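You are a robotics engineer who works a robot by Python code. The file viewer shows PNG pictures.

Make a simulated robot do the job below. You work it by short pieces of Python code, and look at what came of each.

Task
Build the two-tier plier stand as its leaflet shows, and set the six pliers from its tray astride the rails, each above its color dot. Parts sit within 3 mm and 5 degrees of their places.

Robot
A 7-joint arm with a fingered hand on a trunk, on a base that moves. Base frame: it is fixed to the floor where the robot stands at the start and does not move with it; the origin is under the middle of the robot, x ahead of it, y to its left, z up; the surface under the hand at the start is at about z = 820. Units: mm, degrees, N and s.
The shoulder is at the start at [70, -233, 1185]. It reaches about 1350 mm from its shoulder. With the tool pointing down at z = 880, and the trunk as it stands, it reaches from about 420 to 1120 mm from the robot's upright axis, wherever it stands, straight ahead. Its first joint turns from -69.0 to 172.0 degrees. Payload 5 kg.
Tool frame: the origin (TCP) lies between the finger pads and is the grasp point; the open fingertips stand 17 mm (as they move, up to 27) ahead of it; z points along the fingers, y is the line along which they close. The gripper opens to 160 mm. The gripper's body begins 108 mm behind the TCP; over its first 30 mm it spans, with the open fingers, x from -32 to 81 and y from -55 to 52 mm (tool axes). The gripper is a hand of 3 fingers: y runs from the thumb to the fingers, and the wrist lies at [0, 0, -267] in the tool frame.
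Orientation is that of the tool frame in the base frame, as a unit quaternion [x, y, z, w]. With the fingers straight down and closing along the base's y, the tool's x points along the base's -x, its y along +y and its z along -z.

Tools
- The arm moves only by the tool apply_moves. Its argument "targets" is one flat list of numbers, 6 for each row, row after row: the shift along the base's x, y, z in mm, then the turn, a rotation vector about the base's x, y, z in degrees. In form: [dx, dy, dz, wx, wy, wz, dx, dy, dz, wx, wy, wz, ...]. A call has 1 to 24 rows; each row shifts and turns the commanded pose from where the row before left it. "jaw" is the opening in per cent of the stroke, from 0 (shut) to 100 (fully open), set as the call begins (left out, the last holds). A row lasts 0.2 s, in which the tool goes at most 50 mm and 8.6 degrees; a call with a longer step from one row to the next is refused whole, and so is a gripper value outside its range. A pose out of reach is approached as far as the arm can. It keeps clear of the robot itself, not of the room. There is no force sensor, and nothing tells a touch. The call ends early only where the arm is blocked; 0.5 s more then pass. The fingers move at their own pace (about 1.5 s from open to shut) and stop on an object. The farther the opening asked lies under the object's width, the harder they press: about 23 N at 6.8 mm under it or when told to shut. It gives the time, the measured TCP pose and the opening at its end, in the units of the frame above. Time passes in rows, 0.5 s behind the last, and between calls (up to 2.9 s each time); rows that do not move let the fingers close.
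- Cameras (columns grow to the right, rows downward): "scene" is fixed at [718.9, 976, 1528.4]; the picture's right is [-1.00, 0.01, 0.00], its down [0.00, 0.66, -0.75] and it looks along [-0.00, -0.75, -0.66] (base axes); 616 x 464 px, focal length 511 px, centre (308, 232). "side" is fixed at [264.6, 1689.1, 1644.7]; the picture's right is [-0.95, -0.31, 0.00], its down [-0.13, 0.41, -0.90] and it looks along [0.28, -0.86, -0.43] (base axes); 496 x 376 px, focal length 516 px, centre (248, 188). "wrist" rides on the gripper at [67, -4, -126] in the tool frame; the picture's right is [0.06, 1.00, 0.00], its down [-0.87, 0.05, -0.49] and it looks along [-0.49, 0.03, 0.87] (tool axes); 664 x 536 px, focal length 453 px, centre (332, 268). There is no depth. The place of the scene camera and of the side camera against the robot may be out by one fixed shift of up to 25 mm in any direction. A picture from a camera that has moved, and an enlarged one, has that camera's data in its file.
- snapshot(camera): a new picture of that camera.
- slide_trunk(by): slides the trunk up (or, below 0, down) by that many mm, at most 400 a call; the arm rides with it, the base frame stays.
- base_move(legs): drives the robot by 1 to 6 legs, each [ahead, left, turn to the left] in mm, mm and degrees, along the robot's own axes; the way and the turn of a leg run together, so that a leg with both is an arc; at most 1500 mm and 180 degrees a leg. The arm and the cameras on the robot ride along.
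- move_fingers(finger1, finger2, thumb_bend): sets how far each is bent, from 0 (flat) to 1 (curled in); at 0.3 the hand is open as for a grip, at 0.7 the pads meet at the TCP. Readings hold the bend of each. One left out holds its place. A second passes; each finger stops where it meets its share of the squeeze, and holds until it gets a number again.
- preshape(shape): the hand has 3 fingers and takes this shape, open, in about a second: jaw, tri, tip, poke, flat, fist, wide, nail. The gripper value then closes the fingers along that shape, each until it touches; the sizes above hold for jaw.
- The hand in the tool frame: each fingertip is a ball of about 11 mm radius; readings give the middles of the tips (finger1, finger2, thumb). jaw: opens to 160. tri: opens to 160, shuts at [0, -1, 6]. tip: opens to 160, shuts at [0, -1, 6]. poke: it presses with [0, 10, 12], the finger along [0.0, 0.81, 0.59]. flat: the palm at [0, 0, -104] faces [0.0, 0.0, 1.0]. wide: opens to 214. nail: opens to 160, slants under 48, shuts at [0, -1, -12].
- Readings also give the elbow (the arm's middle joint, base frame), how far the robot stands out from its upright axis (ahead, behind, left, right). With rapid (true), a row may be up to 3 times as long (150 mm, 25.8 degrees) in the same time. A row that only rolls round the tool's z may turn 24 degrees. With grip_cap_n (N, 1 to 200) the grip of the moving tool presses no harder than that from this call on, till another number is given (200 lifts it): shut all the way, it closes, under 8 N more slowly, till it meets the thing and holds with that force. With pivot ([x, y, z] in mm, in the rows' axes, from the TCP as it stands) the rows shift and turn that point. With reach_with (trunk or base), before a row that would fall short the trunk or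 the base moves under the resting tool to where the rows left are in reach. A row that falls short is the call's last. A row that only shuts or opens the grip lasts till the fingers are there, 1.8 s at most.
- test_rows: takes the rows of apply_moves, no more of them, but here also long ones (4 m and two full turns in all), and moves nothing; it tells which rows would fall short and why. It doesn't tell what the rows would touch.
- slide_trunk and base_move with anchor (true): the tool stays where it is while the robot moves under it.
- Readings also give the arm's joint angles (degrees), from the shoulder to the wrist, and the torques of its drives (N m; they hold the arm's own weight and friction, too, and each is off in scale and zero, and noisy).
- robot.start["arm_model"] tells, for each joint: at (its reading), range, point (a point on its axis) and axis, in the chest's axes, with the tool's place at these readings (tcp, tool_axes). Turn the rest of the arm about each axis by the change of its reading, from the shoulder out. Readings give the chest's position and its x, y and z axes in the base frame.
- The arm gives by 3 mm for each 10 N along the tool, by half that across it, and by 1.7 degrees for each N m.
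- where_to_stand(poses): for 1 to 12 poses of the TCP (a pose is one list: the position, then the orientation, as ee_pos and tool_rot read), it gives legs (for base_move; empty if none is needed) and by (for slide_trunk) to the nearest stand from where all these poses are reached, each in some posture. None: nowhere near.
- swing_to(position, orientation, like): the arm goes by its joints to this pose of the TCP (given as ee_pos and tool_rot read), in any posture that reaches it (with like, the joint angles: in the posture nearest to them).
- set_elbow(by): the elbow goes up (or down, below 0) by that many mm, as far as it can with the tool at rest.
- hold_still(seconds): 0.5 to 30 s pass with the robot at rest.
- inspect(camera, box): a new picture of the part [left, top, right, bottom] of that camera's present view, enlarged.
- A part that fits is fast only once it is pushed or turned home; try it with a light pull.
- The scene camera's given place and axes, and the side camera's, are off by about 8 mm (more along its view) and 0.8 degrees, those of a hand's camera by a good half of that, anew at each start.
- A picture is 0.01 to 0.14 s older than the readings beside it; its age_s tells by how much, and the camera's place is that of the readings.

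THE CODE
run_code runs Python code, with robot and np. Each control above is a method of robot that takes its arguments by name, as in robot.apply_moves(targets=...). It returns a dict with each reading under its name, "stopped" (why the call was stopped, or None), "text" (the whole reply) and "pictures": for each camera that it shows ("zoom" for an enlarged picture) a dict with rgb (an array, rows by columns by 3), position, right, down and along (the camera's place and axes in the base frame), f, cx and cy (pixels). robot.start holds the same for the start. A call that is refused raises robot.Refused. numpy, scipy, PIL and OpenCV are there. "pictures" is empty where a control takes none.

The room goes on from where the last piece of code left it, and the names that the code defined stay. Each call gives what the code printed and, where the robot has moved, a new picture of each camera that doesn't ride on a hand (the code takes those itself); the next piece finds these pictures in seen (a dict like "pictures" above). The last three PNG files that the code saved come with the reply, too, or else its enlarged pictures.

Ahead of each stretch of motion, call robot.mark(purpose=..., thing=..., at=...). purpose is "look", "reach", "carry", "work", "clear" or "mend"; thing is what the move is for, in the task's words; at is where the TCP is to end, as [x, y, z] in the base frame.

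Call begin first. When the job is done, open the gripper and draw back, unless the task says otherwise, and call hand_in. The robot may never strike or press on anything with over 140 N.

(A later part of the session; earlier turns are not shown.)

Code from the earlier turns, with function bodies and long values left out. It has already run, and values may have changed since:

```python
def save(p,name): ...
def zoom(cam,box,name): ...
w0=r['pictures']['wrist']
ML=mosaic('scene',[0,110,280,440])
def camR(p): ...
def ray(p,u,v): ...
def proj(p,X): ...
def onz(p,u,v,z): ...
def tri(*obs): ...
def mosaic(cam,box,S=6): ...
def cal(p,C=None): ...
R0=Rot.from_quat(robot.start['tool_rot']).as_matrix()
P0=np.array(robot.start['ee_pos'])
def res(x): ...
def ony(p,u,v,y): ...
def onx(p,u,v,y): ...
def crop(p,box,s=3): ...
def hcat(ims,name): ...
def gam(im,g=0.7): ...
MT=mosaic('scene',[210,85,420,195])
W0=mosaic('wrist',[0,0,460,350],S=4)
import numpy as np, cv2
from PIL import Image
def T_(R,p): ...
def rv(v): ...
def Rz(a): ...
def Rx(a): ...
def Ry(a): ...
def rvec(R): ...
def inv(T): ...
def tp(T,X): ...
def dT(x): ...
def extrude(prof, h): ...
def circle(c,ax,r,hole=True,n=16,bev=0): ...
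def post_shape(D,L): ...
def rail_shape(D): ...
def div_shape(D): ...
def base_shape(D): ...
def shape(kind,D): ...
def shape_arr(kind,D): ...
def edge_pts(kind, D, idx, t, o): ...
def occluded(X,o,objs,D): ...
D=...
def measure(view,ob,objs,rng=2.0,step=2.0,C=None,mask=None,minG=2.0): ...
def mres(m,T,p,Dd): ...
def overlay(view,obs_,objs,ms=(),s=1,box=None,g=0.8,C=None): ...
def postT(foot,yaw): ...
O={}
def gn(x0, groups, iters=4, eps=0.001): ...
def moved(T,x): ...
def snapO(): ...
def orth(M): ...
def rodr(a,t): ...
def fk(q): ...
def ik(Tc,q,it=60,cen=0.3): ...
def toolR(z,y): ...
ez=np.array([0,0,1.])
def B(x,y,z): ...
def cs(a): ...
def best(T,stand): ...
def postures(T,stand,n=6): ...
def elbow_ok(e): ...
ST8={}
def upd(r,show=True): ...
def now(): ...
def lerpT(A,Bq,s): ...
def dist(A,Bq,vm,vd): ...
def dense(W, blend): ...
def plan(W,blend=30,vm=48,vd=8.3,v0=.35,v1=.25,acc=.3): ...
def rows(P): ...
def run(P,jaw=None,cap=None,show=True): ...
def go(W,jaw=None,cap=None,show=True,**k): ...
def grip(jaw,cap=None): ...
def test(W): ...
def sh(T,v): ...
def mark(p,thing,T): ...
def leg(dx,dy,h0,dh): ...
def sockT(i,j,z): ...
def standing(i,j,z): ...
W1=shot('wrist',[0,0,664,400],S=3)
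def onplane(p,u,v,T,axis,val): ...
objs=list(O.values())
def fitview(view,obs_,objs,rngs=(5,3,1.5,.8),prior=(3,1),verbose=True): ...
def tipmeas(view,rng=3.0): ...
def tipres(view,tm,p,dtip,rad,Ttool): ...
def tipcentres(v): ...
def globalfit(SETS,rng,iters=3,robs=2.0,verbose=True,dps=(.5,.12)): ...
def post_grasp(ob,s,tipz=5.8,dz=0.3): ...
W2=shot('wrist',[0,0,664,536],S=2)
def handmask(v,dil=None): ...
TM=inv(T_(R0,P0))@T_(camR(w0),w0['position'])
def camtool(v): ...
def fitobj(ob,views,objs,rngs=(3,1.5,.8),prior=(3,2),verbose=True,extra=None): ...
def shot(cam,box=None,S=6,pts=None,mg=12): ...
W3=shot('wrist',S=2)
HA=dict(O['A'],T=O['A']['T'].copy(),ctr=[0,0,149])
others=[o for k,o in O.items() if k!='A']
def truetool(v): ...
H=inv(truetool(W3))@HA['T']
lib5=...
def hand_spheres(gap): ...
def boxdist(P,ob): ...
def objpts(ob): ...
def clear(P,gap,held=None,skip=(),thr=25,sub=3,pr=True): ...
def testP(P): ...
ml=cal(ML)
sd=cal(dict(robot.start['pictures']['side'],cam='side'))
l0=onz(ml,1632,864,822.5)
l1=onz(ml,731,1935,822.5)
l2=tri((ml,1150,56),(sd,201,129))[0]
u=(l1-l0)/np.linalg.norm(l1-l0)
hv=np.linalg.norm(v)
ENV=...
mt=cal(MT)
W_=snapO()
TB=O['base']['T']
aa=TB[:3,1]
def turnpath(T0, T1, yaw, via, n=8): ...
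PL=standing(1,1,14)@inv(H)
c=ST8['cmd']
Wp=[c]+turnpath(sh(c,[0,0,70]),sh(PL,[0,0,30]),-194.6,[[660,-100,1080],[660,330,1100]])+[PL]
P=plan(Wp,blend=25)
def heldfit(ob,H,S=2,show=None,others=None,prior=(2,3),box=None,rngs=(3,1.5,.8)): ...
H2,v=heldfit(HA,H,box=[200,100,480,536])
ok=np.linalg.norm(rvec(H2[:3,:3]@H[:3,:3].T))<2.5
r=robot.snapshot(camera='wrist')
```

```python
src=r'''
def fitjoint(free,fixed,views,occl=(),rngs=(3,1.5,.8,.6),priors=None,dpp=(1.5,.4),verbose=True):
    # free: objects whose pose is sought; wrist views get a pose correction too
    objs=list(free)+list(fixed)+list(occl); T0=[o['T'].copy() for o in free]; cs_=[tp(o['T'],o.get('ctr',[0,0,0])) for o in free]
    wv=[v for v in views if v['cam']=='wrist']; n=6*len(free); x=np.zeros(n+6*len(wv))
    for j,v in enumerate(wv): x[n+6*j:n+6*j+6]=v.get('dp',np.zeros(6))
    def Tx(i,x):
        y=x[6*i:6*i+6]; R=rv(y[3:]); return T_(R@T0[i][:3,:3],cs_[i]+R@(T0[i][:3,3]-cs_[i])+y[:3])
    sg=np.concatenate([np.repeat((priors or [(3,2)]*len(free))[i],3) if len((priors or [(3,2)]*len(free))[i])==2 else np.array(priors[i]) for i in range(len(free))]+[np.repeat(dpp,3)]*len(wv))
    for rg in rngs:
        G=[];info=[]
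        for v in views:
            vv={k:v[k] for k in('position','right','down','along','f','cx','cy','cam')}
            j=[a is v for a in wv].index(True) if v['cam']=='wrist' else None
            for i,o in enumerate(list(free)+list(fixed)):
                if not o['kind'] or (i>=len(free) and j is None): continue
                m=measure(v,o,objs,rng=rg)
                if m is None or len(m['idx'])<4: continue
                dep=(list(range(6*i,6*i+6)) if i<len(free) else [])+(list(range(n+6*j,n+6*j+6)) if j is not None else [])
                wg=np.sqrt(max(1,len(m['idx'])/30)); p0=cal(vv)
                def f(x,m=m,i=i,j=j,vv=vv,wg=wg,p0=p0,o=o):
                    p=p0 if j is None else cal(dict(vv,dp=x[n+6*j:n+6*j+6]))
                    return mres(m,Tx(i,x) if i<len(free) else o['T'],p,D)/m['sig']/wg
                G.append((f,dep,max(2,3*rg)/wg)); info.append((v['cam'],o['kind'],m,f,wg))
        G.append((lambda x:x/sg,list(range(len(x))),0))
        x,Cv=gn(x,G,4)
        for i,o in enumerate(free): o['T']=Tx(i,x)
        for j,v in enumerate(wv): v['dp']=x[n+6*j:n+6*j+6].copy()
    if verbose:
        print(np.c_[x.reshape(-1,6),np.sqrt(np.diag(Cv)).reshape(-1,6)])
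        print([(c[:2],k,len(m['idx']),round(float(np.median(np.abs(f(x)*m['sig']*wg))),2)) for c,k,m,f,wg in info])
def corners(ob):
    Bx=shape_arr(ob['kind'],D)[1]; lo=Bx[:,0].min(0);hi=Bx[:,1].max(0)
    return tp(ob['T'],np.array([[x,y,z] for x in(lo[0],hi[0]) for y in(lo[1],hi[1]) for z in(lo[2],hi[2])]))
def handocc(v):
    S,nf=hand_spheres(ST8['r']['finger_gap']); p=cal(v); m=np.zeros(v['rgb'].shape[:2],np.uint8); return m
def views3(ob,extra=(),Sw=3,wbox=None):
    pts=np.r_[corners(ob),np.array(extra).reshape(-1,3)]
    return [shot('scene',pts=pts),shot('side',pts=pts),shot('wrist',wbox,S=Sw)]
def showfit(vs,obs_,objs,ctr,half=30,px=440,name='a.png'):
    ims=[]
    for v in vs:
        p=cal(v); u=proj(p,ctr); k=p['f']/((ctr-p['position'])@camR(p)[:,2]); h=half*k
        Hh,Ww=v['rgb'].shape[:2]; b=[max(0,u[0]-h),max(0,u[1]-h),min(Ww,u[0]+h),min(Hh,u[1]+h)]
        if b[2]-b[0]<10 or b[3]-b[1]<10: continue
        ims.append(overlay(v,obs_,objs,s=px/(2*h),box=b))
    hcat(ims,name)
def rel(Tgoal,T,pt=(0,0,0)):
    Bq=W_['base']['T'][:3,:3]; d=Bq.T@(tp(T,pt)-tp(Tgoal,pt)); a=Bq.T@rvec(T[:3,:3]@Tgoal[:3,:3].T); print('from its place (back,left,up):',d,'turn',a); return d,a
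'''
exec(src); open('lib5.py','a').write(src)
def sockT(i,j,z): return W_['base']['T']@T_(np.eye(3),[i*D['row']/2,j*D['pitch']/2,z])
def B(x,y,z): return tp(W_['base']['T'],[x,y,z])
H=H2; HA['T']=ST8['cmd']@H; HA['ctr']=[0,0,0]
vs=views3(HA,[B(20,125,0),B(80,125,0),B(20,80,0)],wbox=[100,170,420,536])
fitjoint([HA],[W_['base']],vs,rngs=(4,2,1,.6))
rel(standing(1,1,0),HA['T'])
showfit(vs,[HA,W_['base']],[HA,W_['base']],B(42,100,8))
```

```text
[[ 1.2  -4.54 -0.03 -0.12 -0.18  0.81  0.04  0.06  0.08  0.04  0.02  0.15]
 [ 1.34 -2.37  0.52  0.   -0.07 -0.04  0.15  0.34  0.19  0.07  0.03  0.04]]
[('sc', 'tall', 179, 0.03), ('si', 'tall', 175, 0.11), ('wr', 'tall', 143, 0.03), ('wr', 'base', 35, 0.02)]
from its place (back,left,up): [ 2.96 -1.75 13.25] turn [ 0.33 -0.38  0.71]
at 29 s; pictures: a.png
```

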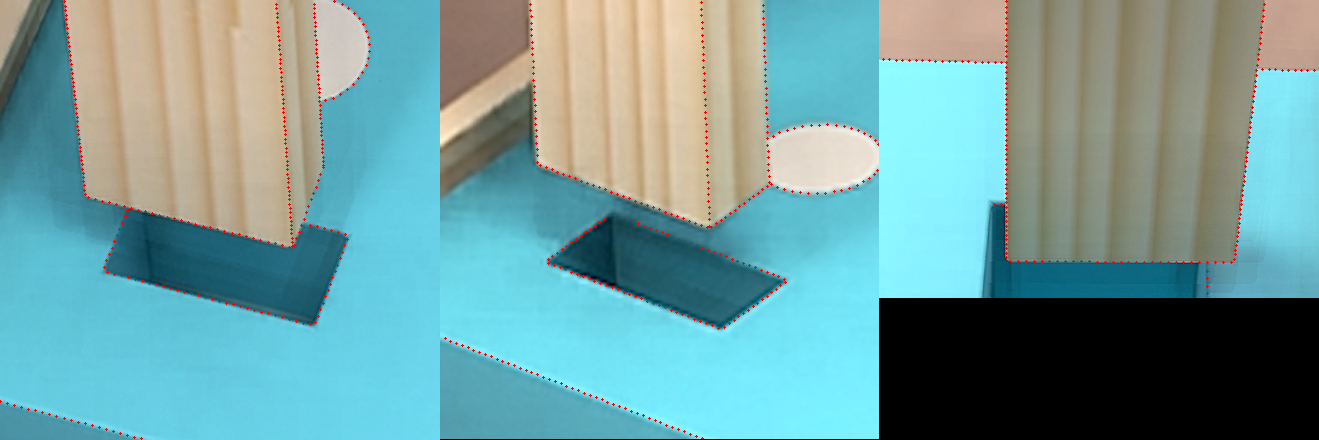

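```python
def bring(ob,Tgoal,via=None,**k):
    Dl=Tgoal@inv(ob['T']); W=[]
    if via is not None: W+=[v@inv(ob['T'])@ST8['cmd'] for v in via]
    r=go(W+[Dl@ST8['cmd']],**k); ob['T']=Tgoal.copy(); return r
bring(HA,standing(1,1,2.5),vm=12)
vs=views3(HA,[B(20,125,0),B(80,125,0),B(20,80,0)],wbox=[100,170,420,536])
fitjoint([HA],[W_['base']],vs,rngs=(2,1,.6),dpp=(2.5,.4))
rel(standing(1,1,0),HA['T'])
showfit(vs,[HA,W_['base']],[HA,W_['base']],B(42,100,3),half=24)
```

```text
t 30.4 ee [782.8, 554.0, 1002.1] gap 24.9 q [62, 51, -112, 98, 36, 16, 156] elbow [541, -75, 1298] stop None
  rows 3 off [-0.3  -1.85  0.43] [ 0.2  -0.15  0.63]
[[ 0.07  0.62  0.15  0.12  0.15  0.16  0.04  0.05  0.07  0.04  0.02  0.15]
 [ 0.74 -1.47 -0.54 -0.13 -0.11 -0.13  0.14  0.25  0.17  0.06  0.03  0.03]]
[('sc', 'tall', 178, 0.04), ('si', 'tall', 173, 0.12), ('wr', 'tall', 144, 0.03), ('wr', 'base', 46, 0.02)]
from its place (back,left,up): [-0.11  0.62  2.65] turn [0.08 0.18 0.16]
at 30 s; pictures: scene, side, a.png
```

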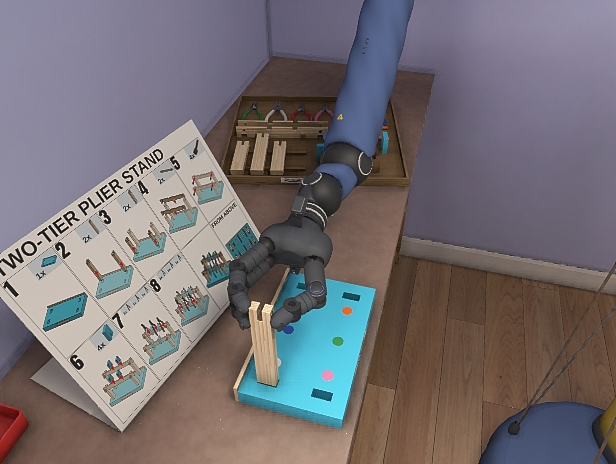

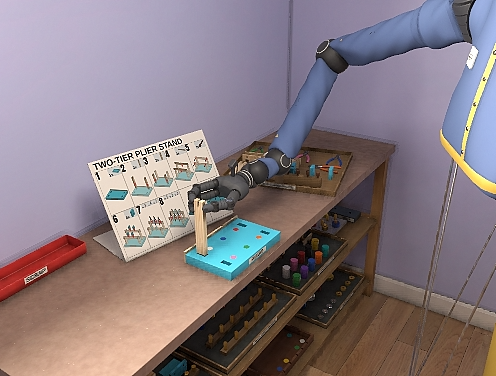

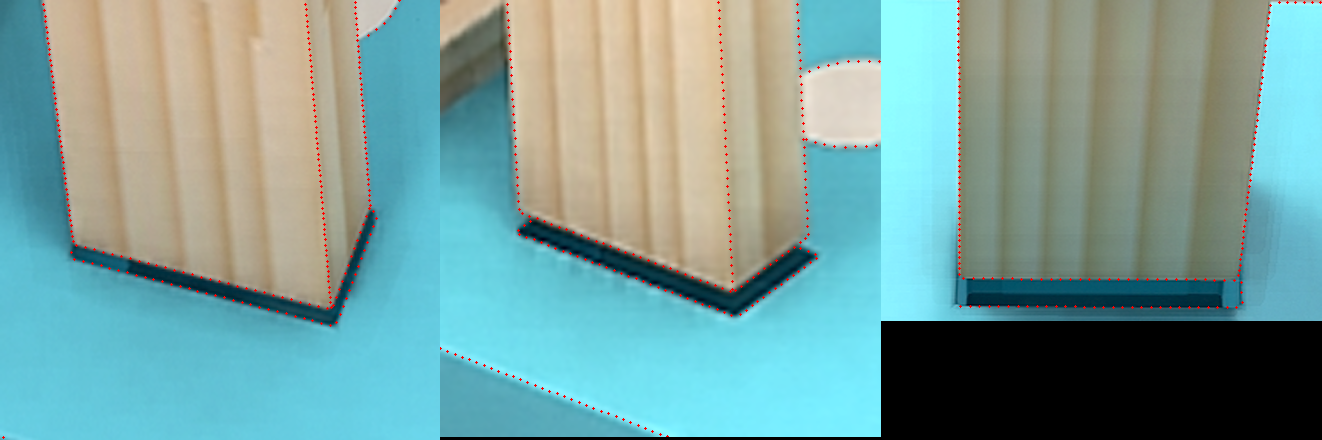

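```python
def runobj(ob,Ts,**k):
    A=inv(ob['T'])@ST8['cmd']; r=run([ST8['cmd']]+[T@A for T in Ts],**k); ob['T']=Ts[-1].copy(); return r
runobj(HA,[standing(1,1,z) for z in(1.8,0.8,-0.5,-2,-3.5)])
vs=views3(HA,[B(20,125,0),B(80,125,0),B(20,80,0)],wbox=[100,170,420,536])
fitjoint([HA],[W_['base']],vs,rngs=(4,2,1,.6),dpp=(2.5,.4))
rel(standing(1,1,0),HA['T']); print(ST8['r']['joint torques'])
showfit(vs,[HA,W_['base']],[HA,W_['base']],B(42,100,3),half=24)
```

```text
t 32.0 ee [780.9, 554.6, 995.2] gap 24.8 q [61, 51, -112, 97, 36, 15, 156] elbow [540, -72, 1296] stop None
  rows 5 off [-1.73 -0.95 -0.31] [0.05 0.1  0.39]
[[-0.18  0.03 -0.21  0.19 -0.23 -0.18  0.04  0.16  0.15  0.09  0.02  0.17]
 [ 0.11 -1.15 -0.19 -0.   -0.06 -0.06  0.17  0.29  0.32  0.08  0.03  0.04]]
[('sc', 'tall', 157, 0.03), ('si', 'tall', 153, 0.1), ('wr', 'tall', 121, 0.03), ('wr', 'base', 47, 0.02)]
from its place (back,left,up): [-0.18 -0.02 -3.71] turn [ 0.24 -0.17 -0.18]
[38.43, 11.93, 15.5, 5.51, 3.73, 1.41, -0.49]
at 32 s; pictures: scene, side, a.png
```

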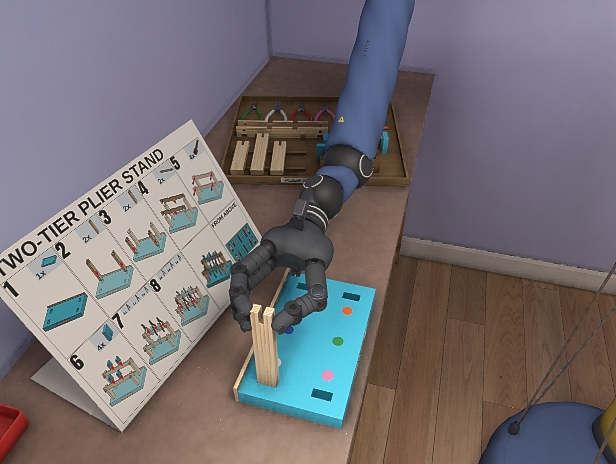

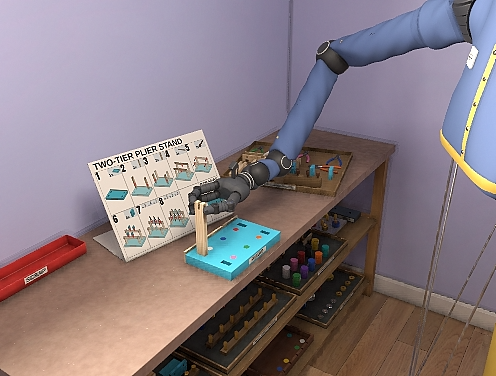

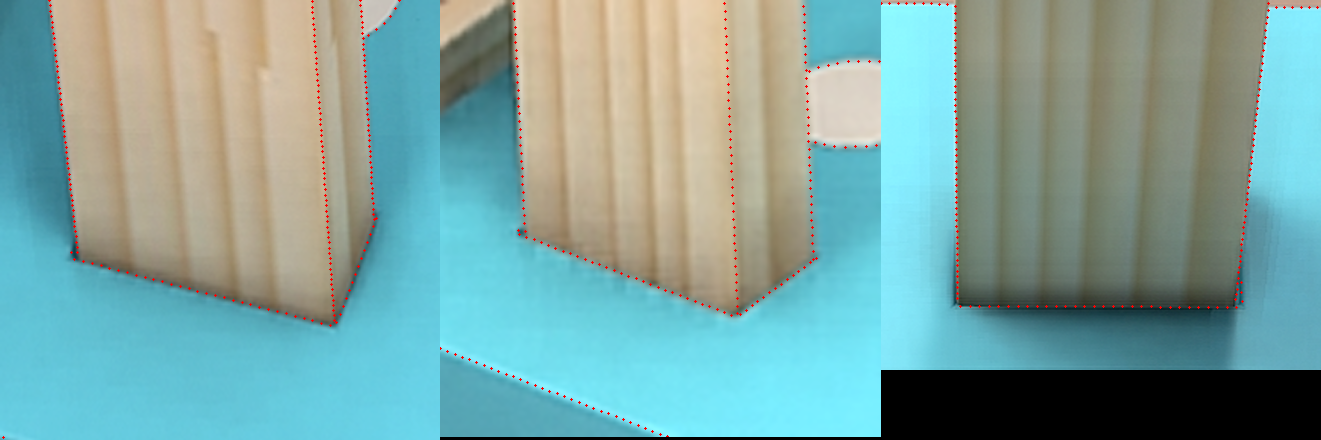

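```python
runobj(HA,[standing(1,1,z) for z in(-7,-12,-17,-20,-22.5,-24)])
vs=views3(HA,[B(20,125,0),B(80,125,0),B(20,80,0)],wbox=[100,170,420,536])
HA['ctr']=[0,0,100]
fitjoint([HA],[W_['base']],vs,rngs=(4,2,1,.6),dpp=(2.5,.4))
rel(standing(1,1,0),HA['T']); print(ST8['r']['joint torques'])
print('in hand',(inv(truetool(vs[2]))@HA['T'])[:3,3],H[:3,3])
showfit(vs,[HA,W_['base']],[HA,W_['base']],B(42,100,130),half=30)
```

```text
t 33.5 ee [783.7, 555.8, 975.6] gap 24.8 q [59, 50, -112, 95, 37, 16, 156] elbow [538, -65, 1287] stop None
  rows 6 off [ 0.28 -0.2   0.36] [ 0.35 -0.15  0.1 ]
[[ 0.22  0.37  1.07 -0.2   0.21 -0.17  0.02  0.07  0.15  0.1   0.03  0.16]
 [ 1.1  -2.24  0.02 -0.09 -0.05 -0.03  0.19  0.27  0.35  0.09  0.04  0.05]]
[('sc', 'tall', 145, 0.04), ('si', 'tall', 136, 0.07), ('wr', 'tall', 121, 0.03), ('wr', 'base', 43, 0.01)]
from its place (back,left,up): [ -0.14  -0.02 -22.93] turn [-0.25  0.15 -0.17]
[37.96, 11.3, 15.54, 6.13, 3.95, 1.2, -0.62]
in hand [-149.18    0.29    4.97] [-149.41    0.82    7.01]
at 34 s; pictures: scene, side, a.png
```

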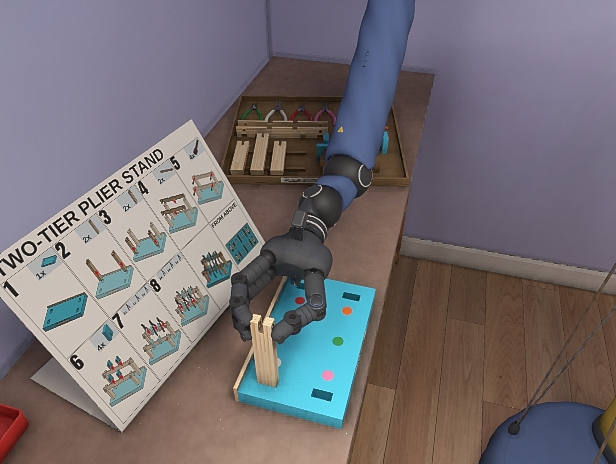

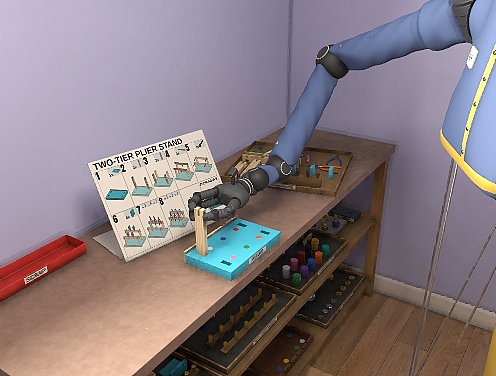

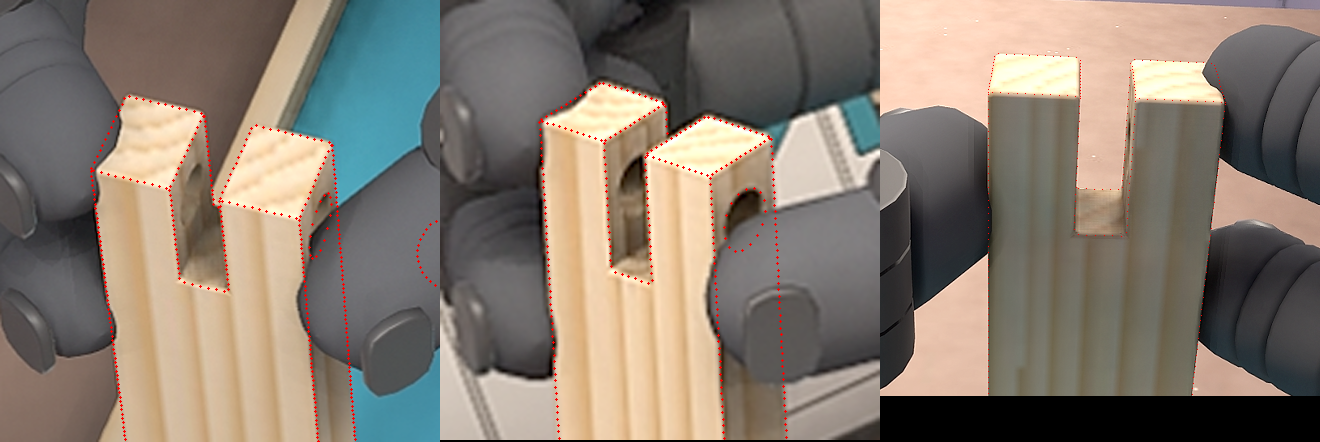

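```python
go([sh(ST8['cmd'],[0,0,-3])],vm=3)
vs=views3(HA,[B(20,125,0),B(80,125,0),B(20,80,0)],wbox=[100,170,420,536])
fitjoint([HA],[W_['base']],vs,rngs=(4,2,1,.6),dpp=(2.5,.4))
rel(standing(1,1,0),HA['T']); print(ST8['r']['joint torques'])
print('in hand',(inv(truetool(vs[2]))@HA['T'])[:3,3],H[:3,3])
showfit(vs,[HA,W_['base']],[HA,W_['base']],B(42,100,130),half=30,px=250)
```

```text
t 34.2 ee [783.9, 554.8, 975.2] gap 24.8 q [59, 50, -112, 95, 37, 17, 156] elbow [541, -70, 1282] stop None
  rows 3 off [ 0.48 -1.2   2.96] [ 0.43 -0.39  0.21]
[[-0.08  0.22 -0.7  -0.06 -0.18  0.02  0.02  0.08  0.15  0.1   0.03  0.16]
 [ 1.96 -1.4   0.02 -0.16 -0.07 -0.12  0.19  0.27  0.34  0.09  0.03  0.05]]
[('sc', 'tall', 145, 0.05), ('si', 'tall', 138, 0.11), ('wr', 'tall', 120, 0.03), ('wr', 'base', 42, 0.01)]
from its place (back,left,up): [  0.05   0.16 -23.63] turn [-0.26 -0.05 -0.15]
[35.0, 11.45, 13.85, 3.52, 1.87, 0.55, -0.51]
in hand [-148.78    0.61    4.73] [-149.41    0.82    7.01]
at 34 s; pictures: scene, side, a.png
```

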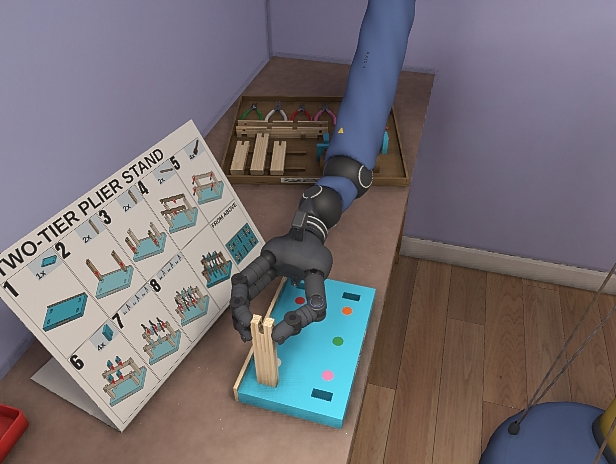

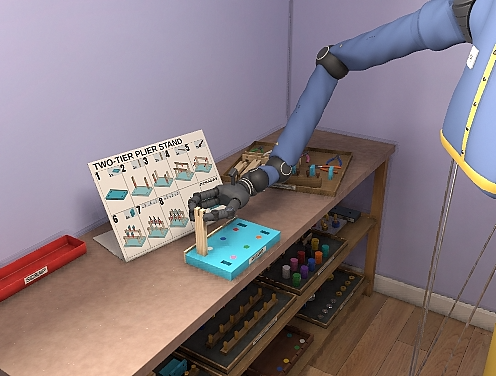

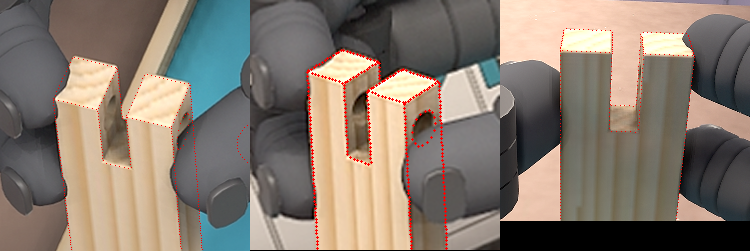

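```python
print('err at stand',truetool(vs[2])[:3,3]-ST8['cmd'][:3,3],rvec(truetool(vs[2])[:3,:3]@ST8['cmd'][:3,:3].T))
W_['A']=dict(kind='tall',T=standing(1,1,-23.6),ctr=[0,0,0])
GC=post_grasp(W_['C'],154.5,tipz=5.3,dz=0.3)
c=ST8['cmd']; up=sh(c,-aa*40+ez*35)
Wp=[c]+turnpath(up,sh(GC,[0,0,75]),194.6,[[700,330,1080],[720,-100,1060]])+[sh(GC,[0,0,32])]
P=plan(Wp,blend=25); clear(P,40); testP(P)
mark('clear','tall post',up)
run([c]+P[:5],jaw=24)
mark('reach','second tall post',GC)
run(P[4:],jaw=21.8)
def look(names=None,S=2,fit=(),box=None,rngs=(4,2,1,.6)):
    v=shot('wrist',box,S=S); objs=list(W_.values())
    fixed=[o for k,o in W_.items() if o['kind'] and k not in fit and (names is None or k in names)]
    occl=[o for k,o in W_.items() if not any(o is f for f in fixed) and k not in fit]
    fitjoint([W_[k] for k in fit],fixed,[v],occl=occl,rngs=rngs,dpp=(2.5,.4),priors=[[2,2,.05,.05,.05,2]]*len(fit) if fit else None)
    Tt=truetool(v); ST8['err']=(Tt[:3,3]-ST8['cmd'][:3,3],rvec(Tt[:3,:3]@ST8['cmd'][:3,:3].T)); print('true-cmd',*ST8['err']); return v
def comp(T,err=None):
    e=err or ST8['err']; return T_(rv(-e[1])@T[:3,:3],T[:3,3]-e[0])
v=look(); Image.fromarray(overlay(v,[o for o in W_.values() if o['kind']],list(W_.values()),s=.7)).save('a.png')
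```

```text
err at stand [ 1.09 -2.45  2.63] [ 0.31 -0.36  0.3 ]
clear 30 {'A': (3.1, 0.7, [-15, 31, 6]), 'leaflet': (-9.1, 11.3, [-15, 35, -147]), 'R1': (10.4, 30.0, [15, 31, 6]), 'B': (15.8, 30.0, [-15, 31, 6]), 'C': (18.9, 30.0, [-15, 31, 6]), 'Dp': (25.0, 30.0, [0, -32, 5])}
would fall short: row 9, 10, 11, 12, 13, 14, 15, 16, 17, 18, 19, 20, 21, 22, 23, 24 (row 9: joint 6 at its end (1 is at the shoulder); short by 22.0 mm and 6.0 degrees; another posture of the arm reaches the last pose; with reach_with the robot looks for a place from which the rows are in reach)
t 36.5 ee [759.1, 466.5, 1023.5] gap 36.9 q [61, 56, -112, 91, 39, 42, 163] elbow [515, -116, 1313] stop None
  rows 5 off [ 0.78 -1.23  2.1 ] [0.07 0.2  0.25]
t 39.1 ee [732.5, 281.5, 1047.7] gap 33.2 q [59, 50, -98, 63, 1, 114, 126] elbow [545, -63, 1288] stop None
  rows 26 off [-111.05  441.28  168.85] [-26.39 117.26 -71.12]
[[ 1.48 -0.53  0.    0.12 -0.18 -0.21  0.6   0.27  0.7   0.07  0.08  0.08]]
[('wr', 'base', 227, 0.05), ('wr', 'tall', 14, 0.02)]
true-cmd [-110.13  439.77  167.99] [-26.19 117.26 -70.91]
at 39 s; pictures: scene, side, a.png
```

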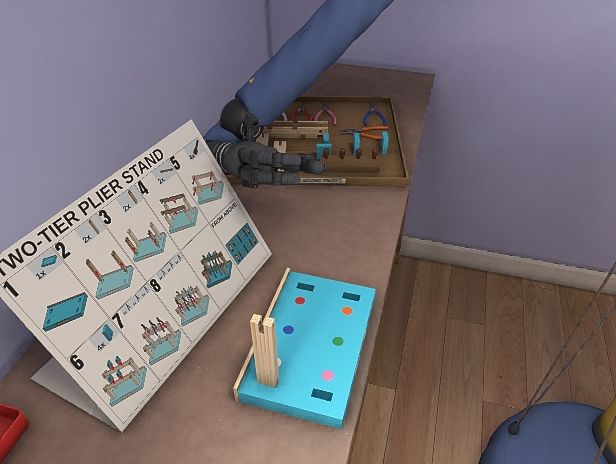

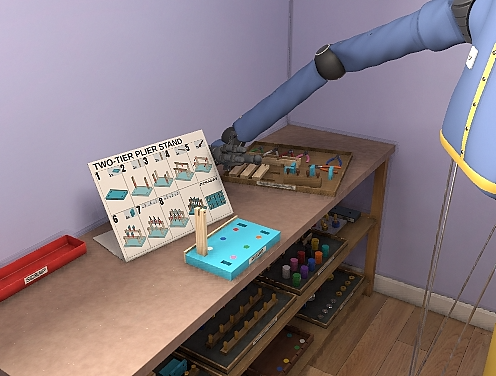

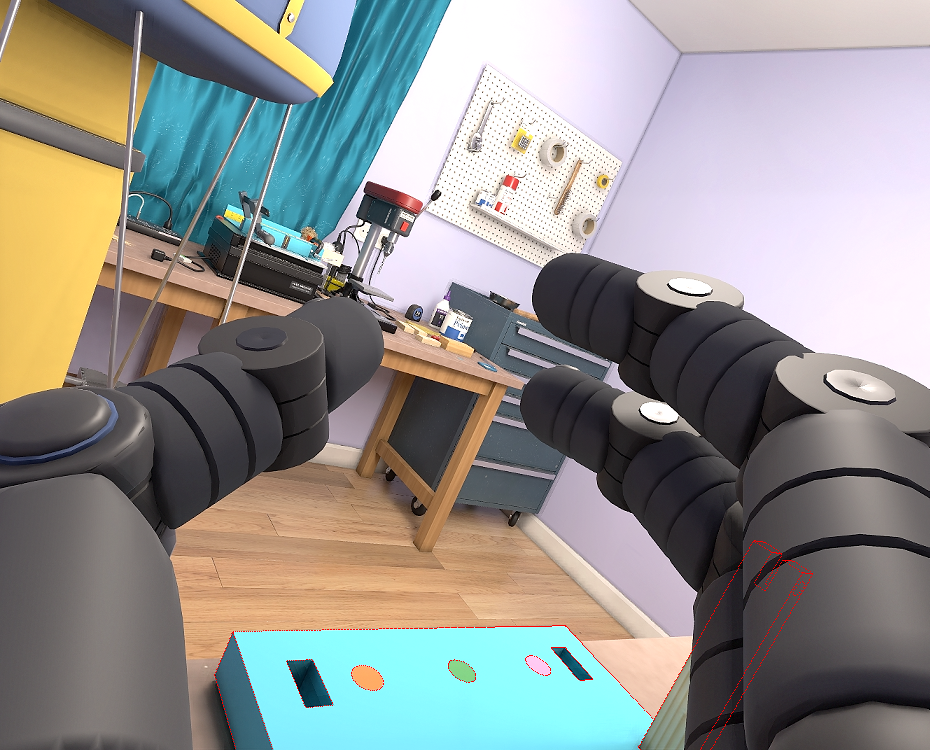

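```python
print(ST8['r']['text'])
ML2=mosaic('scene',[0,110,280,440])
for nm,b in [('top',(900,200,1150,450)),('bot',(600,1500,900,1850)),('left',(100,900,400,1200))]:
    a=cv2.cvtColor(ML['rgb'][b[1]:b[3],b[0]:b[2]],cv2.COLOR_RGB2GRAY).astype(np.float32); c_=cv2.cvtColor(ML2['rgb'][b[1]:b[3],b[0]:b[2]],cv2.COLOR_RGB2GRAY).astype(np.float32)
    print(nm,cv2.phaseCorrelate(a,c_))
ST8['cmd']=now(); clear([now(),now()],33,thr=60)
hcat([mosaic('scene',[160,90,330,200],S=4)['rgb'],mosaic('side',[185,110,285,185])['rgb']],'a.png')
```

```text
time: 39.1
ee_pos: [732.5, 281.5, 1047.7]
tool_rot: [-0.101, -0.581, -0.424, 0.688]
finger_gap: 33.2
shape: jaw
bend: [0.61, 0.61, 0.62]
fingertips: [[14.9, 27.4, 7.5], [-15.1, 28.1, 6.0], [0.2, -29.2, 5.4]]
joint angles: [58.9, 49.8, -97.8, 62.8, 1.3, 114.3, 125.9]
joint torques: [44.32, 13.74, 14.17, -2.33, 1.23, 1.51, -0.17]
elbow: [545.4, -62.8, 1288.1]
out of reach, approached as far as the arm can: row 1 (row 1: joint 6 at its end (1 is at the shoulder); short by 28.0 mm and 8.0 degrees)
joints allow a turn about the tool's z of: [60.0, -310.0]
trunk travel left (down, up): [-883.0, 57.0]
robot x, y, heading: [-9.0, 451.2, 15.1]
stands out: [880.0, 280.0, 280.0, 730.0]
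chest position: [-1.0, 444.8, 1491.8]
chest axes: [[0.9662, 0.2579, -0.0041], [-0.2579, 0.9662, 0.0055], [0.0054, -0.0042, 1.0]]
top ((0.017510291136161982, 0.03566494075165849), 1.0133595161743163)
bot ((-0.06349932376551237, 0.03592017142233317), 0.9537585556595414)
left ((-0.009610295923209833, 0.05113865914651683), 1.0285055918375652)
clear 1 {'leaflet': (-3.9, 0.0, [-15, 35, -147])}
at 39 s; pictures: a.png
```

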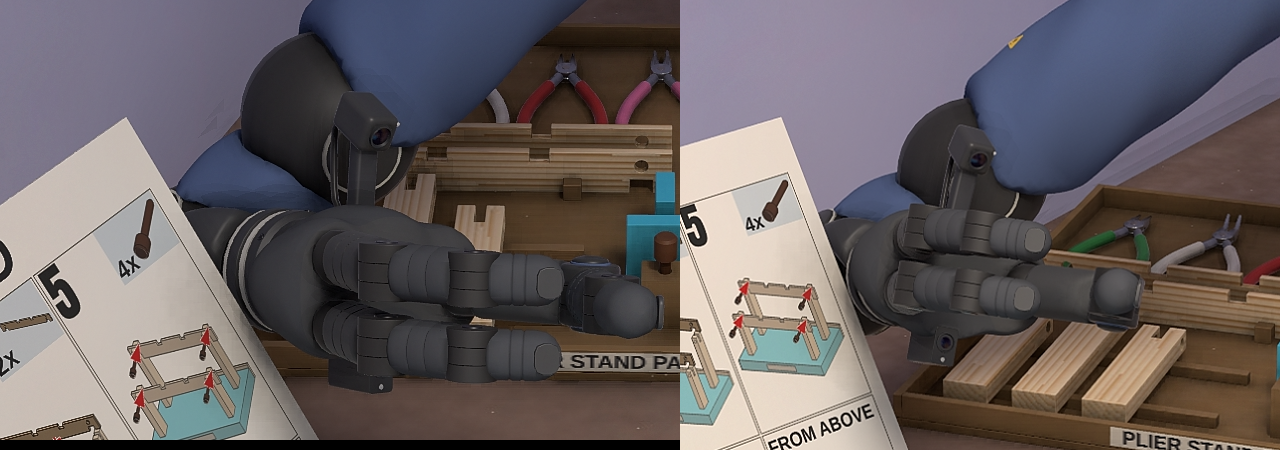

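```python
src=r'''
class Halt(Exception): pass
def run(P,jaw=None,cap=None,show=True,split=None):
    R=rows(P); n=int(np.ceil(len(R)/24))
    if split is None: ch=np.array_split(np.arange(len(R)),n)
    else: ch=[c for c in np.split(np.arange(len(R)),split) if len(c)]
    for j,c in enumerate(ch):
        kw={}
        if jaw is not None and j==0: kw['jaw']=float(jaw)
        if cap is not None and j==0: kw['grip_cap_n']=cap
        r=upd(robot.apply_moves(targets=[float(x) for i in c for x in R[i]],**kw),show and j==len(ch)-1)
        if r['stopped'] or 'out of reach' in r['text']:
            ST8['cmd']=now(); print(r['text']); raise Halt('move ended early')
        ST8['cmd']=P[c[-1]+1].copy()
    if show: print('  rows',len(R),'off',now()[:3,3]-ST8['cmd'][:3,3],rvec(now()[:3,:3]@ST8['cmd'][:3,:3].T),'tq',r['joint torques'])
    return r
def safe(P,gap,held=None,skip=(),lim=1.0,thr=15):
    out=clear(P,gap,held,skip,thr=thr); r=testP(P)
    if 'every row is in reach' not in r['text']: raise Halt('not in reach')
    bad={k:v for k,v in out.items() if v[0]<lim}
    if bad: raise Halt('too close %s'%bad)
def backpath(T0,T1,yaw,via,n=8): return turnpath(T1,T0,-yaw,via[::-1],n)[::-1]
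'''
exec(src); open('lib5.py','a').write(src)
c=ST8['cmd']; hov=sh(GC,[0,0,75])
a1=T_(Rz(-4)@c[:3,:3],c[:3,3]+[-22,-30,5])
print(rvec(hov[:3,:3]@a1[:3,:3].T))
Wp=[c,a1]+turnpath(a1,hov,0,[[700,100,1070],[800,-150,1040]])[1:]+[sh(GC,[0,0,32])]
P=plan(Wp,blend=20); clear(P,35,thr=30); 
for i in range(1,7): clear([P[i],P[i]],35,thr=100,skip=[k for k in list(W_)+['table','tray']])
testP(P); save(crop(ML2,[0,0,10,10],1),'a.png')
```

```text
[  22.47 -119.08   73.47]
clear 21 {'leaflet': (-3.9, 0.0, [-15, 35, -147]), 'R1': (10.4, 21.0, [15, 28, 6]), 'B': (15.9, 21.0, [-15, 28, 6]), 'C': (17.6, 21.0, [-15, 28, 6]), 'Dp': (25.1, 21.0, [0, -30, 5])}
clear 1 {'leaflet': (8.5, 0.0, [-15, 35, -147])}
clear 1 {'leaflet': (34.6, 0.0, [-15, 35, -147])}
clear 1 {'leaflet': (43.0, 0.0, [-15, 35, -147])}
clear 1 {'leaflet': (54.3, 1.0, [-15, 35, -147])}
clear 1 {'leaflet': (67.7, 1.0, [-15, 35, -147])}
clear 1 {'leaflet': (82.9, 0.0, [-15, 35, -147])}
would fall short: row 3, 4, 5, 6, 7, 8, 9, 10, 11, 12, 13, 14, 15, 16, 17, 19 (row 3: joint 6 at its end (1 is at the shoulder); short by 11.0 mm and 4.0 degrees; another posture of the arm reaches the last pose; with reach_with the robot looks for a place from which the rows are in reach)
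at 39 s; pictures: scene, side, a.png
```

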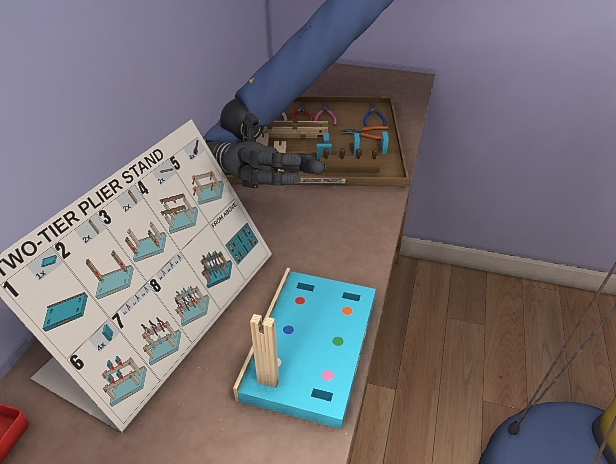

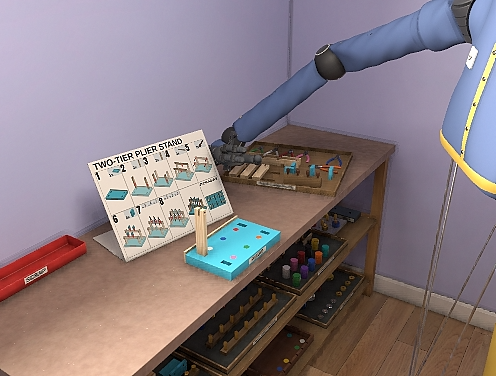

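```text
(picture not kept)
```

```python
src=r'''
def stpath(T0,T1,via=(),hint=0,n=10,sw=None,tw=None):
    # the tool axis swings the short way while the hand rolls round it (the roll nearest to hint)
    z0,z1=T0[:3,2],T1[:3,2]; ax=np.cross(z0,z1); an=np.degrees(np.arctan2(np.linalg.norm(ax),z0@z1)); ax=ax/(np.linalg.norm(ax)+1e-12)
    M=(rv(ax*an)@T0[:3,:3]).T@T1[:3,:3]; ro=np.degrees(np.arctan2(M[1,0],M[0,0])); ro+=360*round((hint-ro)/360)
    pts=np.array([T0[:3,3]]+[np.array(v,float) for v in via]+[T1[:3,3]]); out=[]
    for s in np.linspace(0,1,n+1):
        p=pts
        while len(p)>1: p=p[:-1]*(1-s)+p[1:]*s
        out.append(T_(rv(ax*an*(sw(s) if sw else s))@T0[:3,:3]@Rz(ro*(tw(s) if tw else s)),p[0]))
    ST8['roll']=ro
    return out
'''
exec(src); open('lib5.py','a').write(src)
a1=T_(Rz(-35)@c[:3,:3],c[:3,3]+[0,-45,0])
Wp=[c]+stpath(a1,hov,[[740,80,1050],[820,-150,1020]],hint=-150)+[sh(GC,[0,0,32])]; print(ST8['roll'])
P=plan(Wp,blend=20)
for i in range(1,5): clear([P[i],P[i]],35,thr=100,skip=[k for k in list(W_)+['table','tray']])
safe(P,35,skip=['leaflet']); assert clear(P[1:],35).get('leaflet',(20,))[0]>3
mark('mend','second tall post',GC)
run(P)
v=look(); Image.fromarray(overlay(v,[o for o in W_.values() if o['kind']],list(W_.values()),s=.7)).save('a.png')
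```

```text
-143.3902152214031
clear 1 {'leaflet': (-1.9, 0.0, [-15, 35, -147])}
clear 1 {'leaflet': (12.9, 1.0, [-15, 35, -147])}
clear 1 {'leaflet': (37.4, 1.0, [-15, 35, -124])}
clear 1 {'leaflet': (60.7, 0.0, [-15, 35, -124])}
clear 29 {'R1': (10.4, 29.0, [15, 28, 6])}
every row is in reach
clear 28 {'leaflet': (-1.9, 0.0, [-15, 35, -147]), 'R1': (10.4, 28.0, [15, 28, 6]), 'B': (15.9, 28.0, [-15, 28, 6]), 'C': (17.6, 28.0, [-15, 28, 6])}
Traceback (most recent call last):
  File "code38", line 20, in <module>
    safe(P,35,skip=['leaflet']); assert clear(P[1:],35).get('leaflet',(20,))[0]>3
                                        ^^^^^^^^^^^^^^^^^^^^^^^^^^^^^^^^^^^^^^^^^
AssertionError
at 39 s; pictures: scene, side
```

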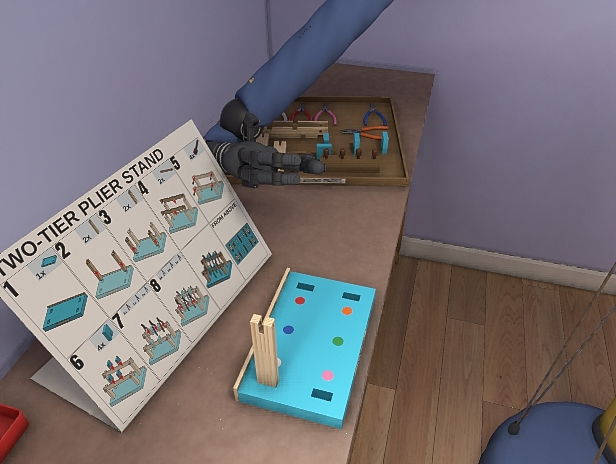

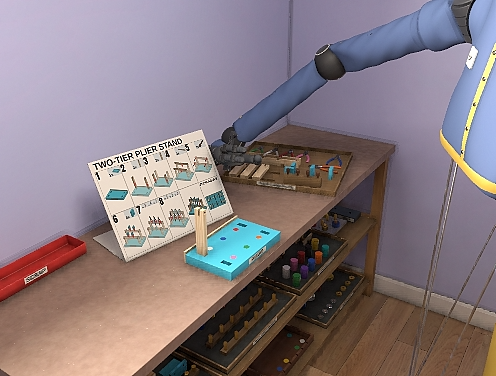

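```python
r=robot.test_rows(targets=[0.]*6); print(r['text']); print(tp(now(),ST8['r']['fingertips']))
a1=T_(Rz(-32)@c[:3,:3],c[:3,3]+[-45,-85,0])
Wp=[c]+stpath(a1,hov,[[700,40,1050],[820,-150,1020]],hint=-150)+[sh(GC,[0,0,32])]; print(ST8['roll'])
P=plan(Wp,blend=20)
safe(P,35,skip=['leaflet']); assert clear(P[1:],35).get('leaflet',(20,))[0]>-0.5
tt=np.array(eval(r['text'].split('frame):')[1].split('\n')[0])); assert np.abs(tt-tp(now(),ST8['r']['fingertips'])).max()<4
mark('mend','second tall post',GC)
run(P,split=[5] if len(P)>25 else None)
v=look(); Image.fromarray(overlay(v,[o for o in W_.values() if o['kind']],list(W_.values()),s=.7)).save('a.png')
```

```text
every row is in reach
fingertips at the last pose, as now bent (base frame): [[747.0, 296.0, 1071.0], [748.0, 310.0, 1044.0], [709.0, 266.0, 1037.0]]
[[ 745.83  296.29 1072.85]
 [ 748.41  309.75 1046.11]
 [ 708.2   266.7  1039.21]]
-140.39038639120338
clear 29 {'R1': (10.4, 29.0, [15, 28, 6])}
every row is in reach
clear 28 {'leaflet': (2.6, 0.0, [-15, 35, -147]), 'R1': (10.4, 28.0, [15, 28, 6]), 'B': (15.9, 28.0, [-15, 28, 6]), 'C': (17.6, 28.0, [-15, 28, 6])}
t 46.6 ee [842.9, -159.8, 876.9] gap 33.2 q [91, 69, -126, 72, -56, 11, -68] elbow [475, -193, 1466] stop None
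  rows 29 off [-0.65 -0.02 -1.95] [ 0.4   0.08 -0.12] tq [35.34, -2.42, 14.44, -6.04, 0.14, 0.3, -0.35]
[[-0.01 -0.27 -0.06 -0.02  0.15  0.07  0.13  0.06  0.08  0.02  0.04  0.01]]
[('wr', 'short', 91, 0.05), ('wr', 'tall', 138, 0.03), ('wr', 'short', 104, 0.04), ('wr', 'rail', 224, 0.06), ('wr', 'rail', 129, 0.03)]
true-cmd [-0.35 -1.04 -2.93] [ 0.37  0.16 -0.03]
at 47 s; pictures: scene, side, a.png
```

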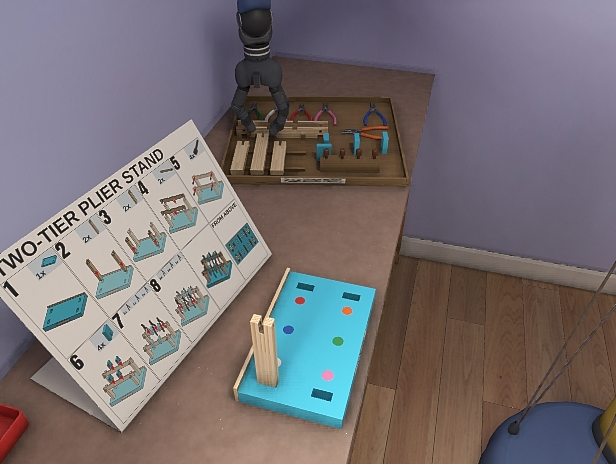

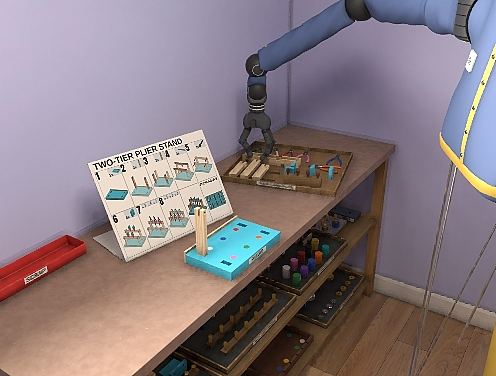

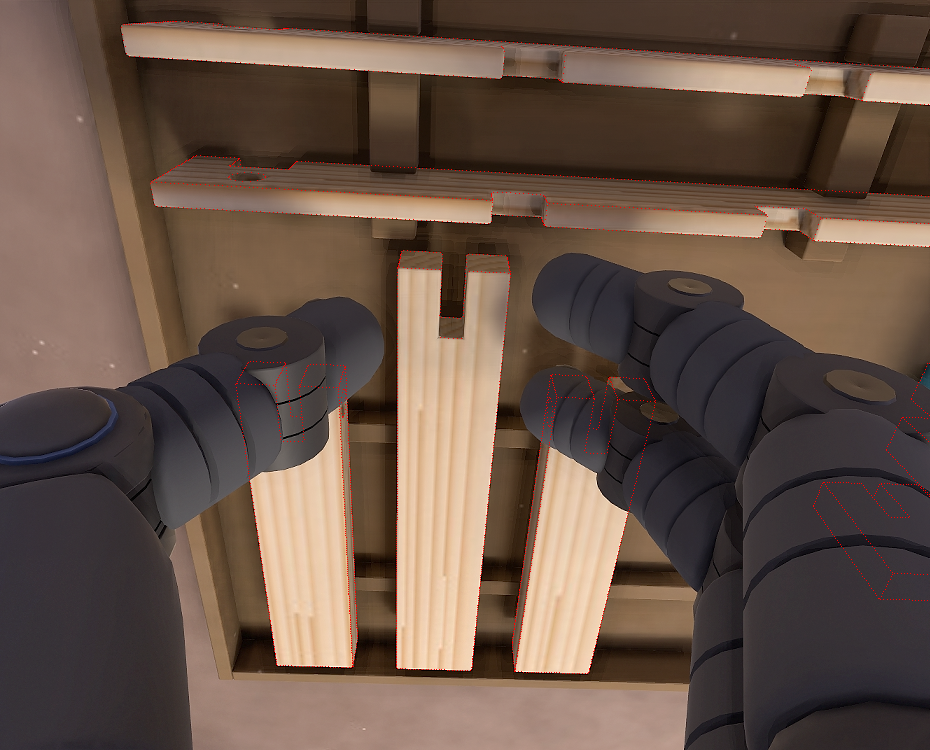

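```python
ST8['cmd']=truetool(v)
GC=post_grasp(W_['C'],154.5,tipz=5.3,dz=0.3)
P=plan([ST8['cmd'],sh(GC,[0,0,20]),GC],blend=6,vm=12,v1=.3); safe(P,34.5,lim=-2.5)
mark('reach','second tall post',GC)
run(P); grip(0)
HC=dict(W_['C'],T=W_['C']['T'].copy(),ctr=[0,0,150])
v=shot('wrist',S=2); fitjoint([HC,W_['B']],[W_[k] for k in('Dp','R1','R2')],[v],priors=[(2,2),[2,2,.05,.05,.05,2]],dpp=(2.5,.4))
ST8['cmd']=truetool(v); H=inv(truetool(v))@HC['T']; print(H)
Image.fromarray(overlay(v,[HC,W_['B'],W_['R1']],[HC,W_['B'],W_['R1']],s=.7)).save('a.png')
```

```text
clear 5 {'B': (-1.2, 5.0, [-15, 32, 1]), 'R1': (1.2, 5.0, [15, 40, -9]), 'C': (2.9, 5.0, [-15, 28, 6]), 'Dp': (13.8, 5.0, [0, -32, -1]), 'tray': (3.3, 5.0, [15, 28, 6]), 'table': (7.4, 5.0, [15, 28, 6])}
every row is in reach
t 48.0 ee [844.7, -159.4, 846.6] gap 33.2 q [86, 68, -122, 70, -55, 9, -68] elbow [475, -190, 1445] stop None
  rows 5 off [ 1.15  0.38 -0.25] [-0.09 -0.24  0.04] tq [36.41, 0.79, 14.0, -4.54, 0.18, 0.61, -0.37]
t 48.9 ee [845.0, -159.2, 846.8] gap 25.6 q [86, 68, -122, 70, -55, 9, -68] elbow [479, -186, 1448] stop None
  tips [[15.5, 22.1, 6.8], [-14.4, 22.6, 5.9], [0.2, -23.3, 3.5]] [0.64, 0.64, 0.64]
[[ 0.49  0.43  0.89 -0.29 -1.69  0.78  0.04  0.13  0.27  0.09  0.25  0.03]
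 [-0.56 -0.46  0.02  0.01 -0.01  0.66  0.07  0.21  0.05  0.05  0.05  0.04]
 [-0.55  0.1   1.29  0.02  0.04 -0.01  0.16  0.06  0.07  0.03  0.06  0.01]]
[('wr', 'tall', 132, 0.02), ('wr', 'short', 93, 0.05), ('wr', 'short', 112, 0.02), ('wr', 'rail', 208, 0.06), ('wr', 'rail', 118, 0.03)]
[[  -0.01   -0.      1.   -154.53]
 [  -1.      0.02   -0.01    2.15]
 [  -0.02   -1.     -0.      6.32]
 [   0.      0.      0.      1.  ]]
at 49 s; pictures: scene, side, a.png
```

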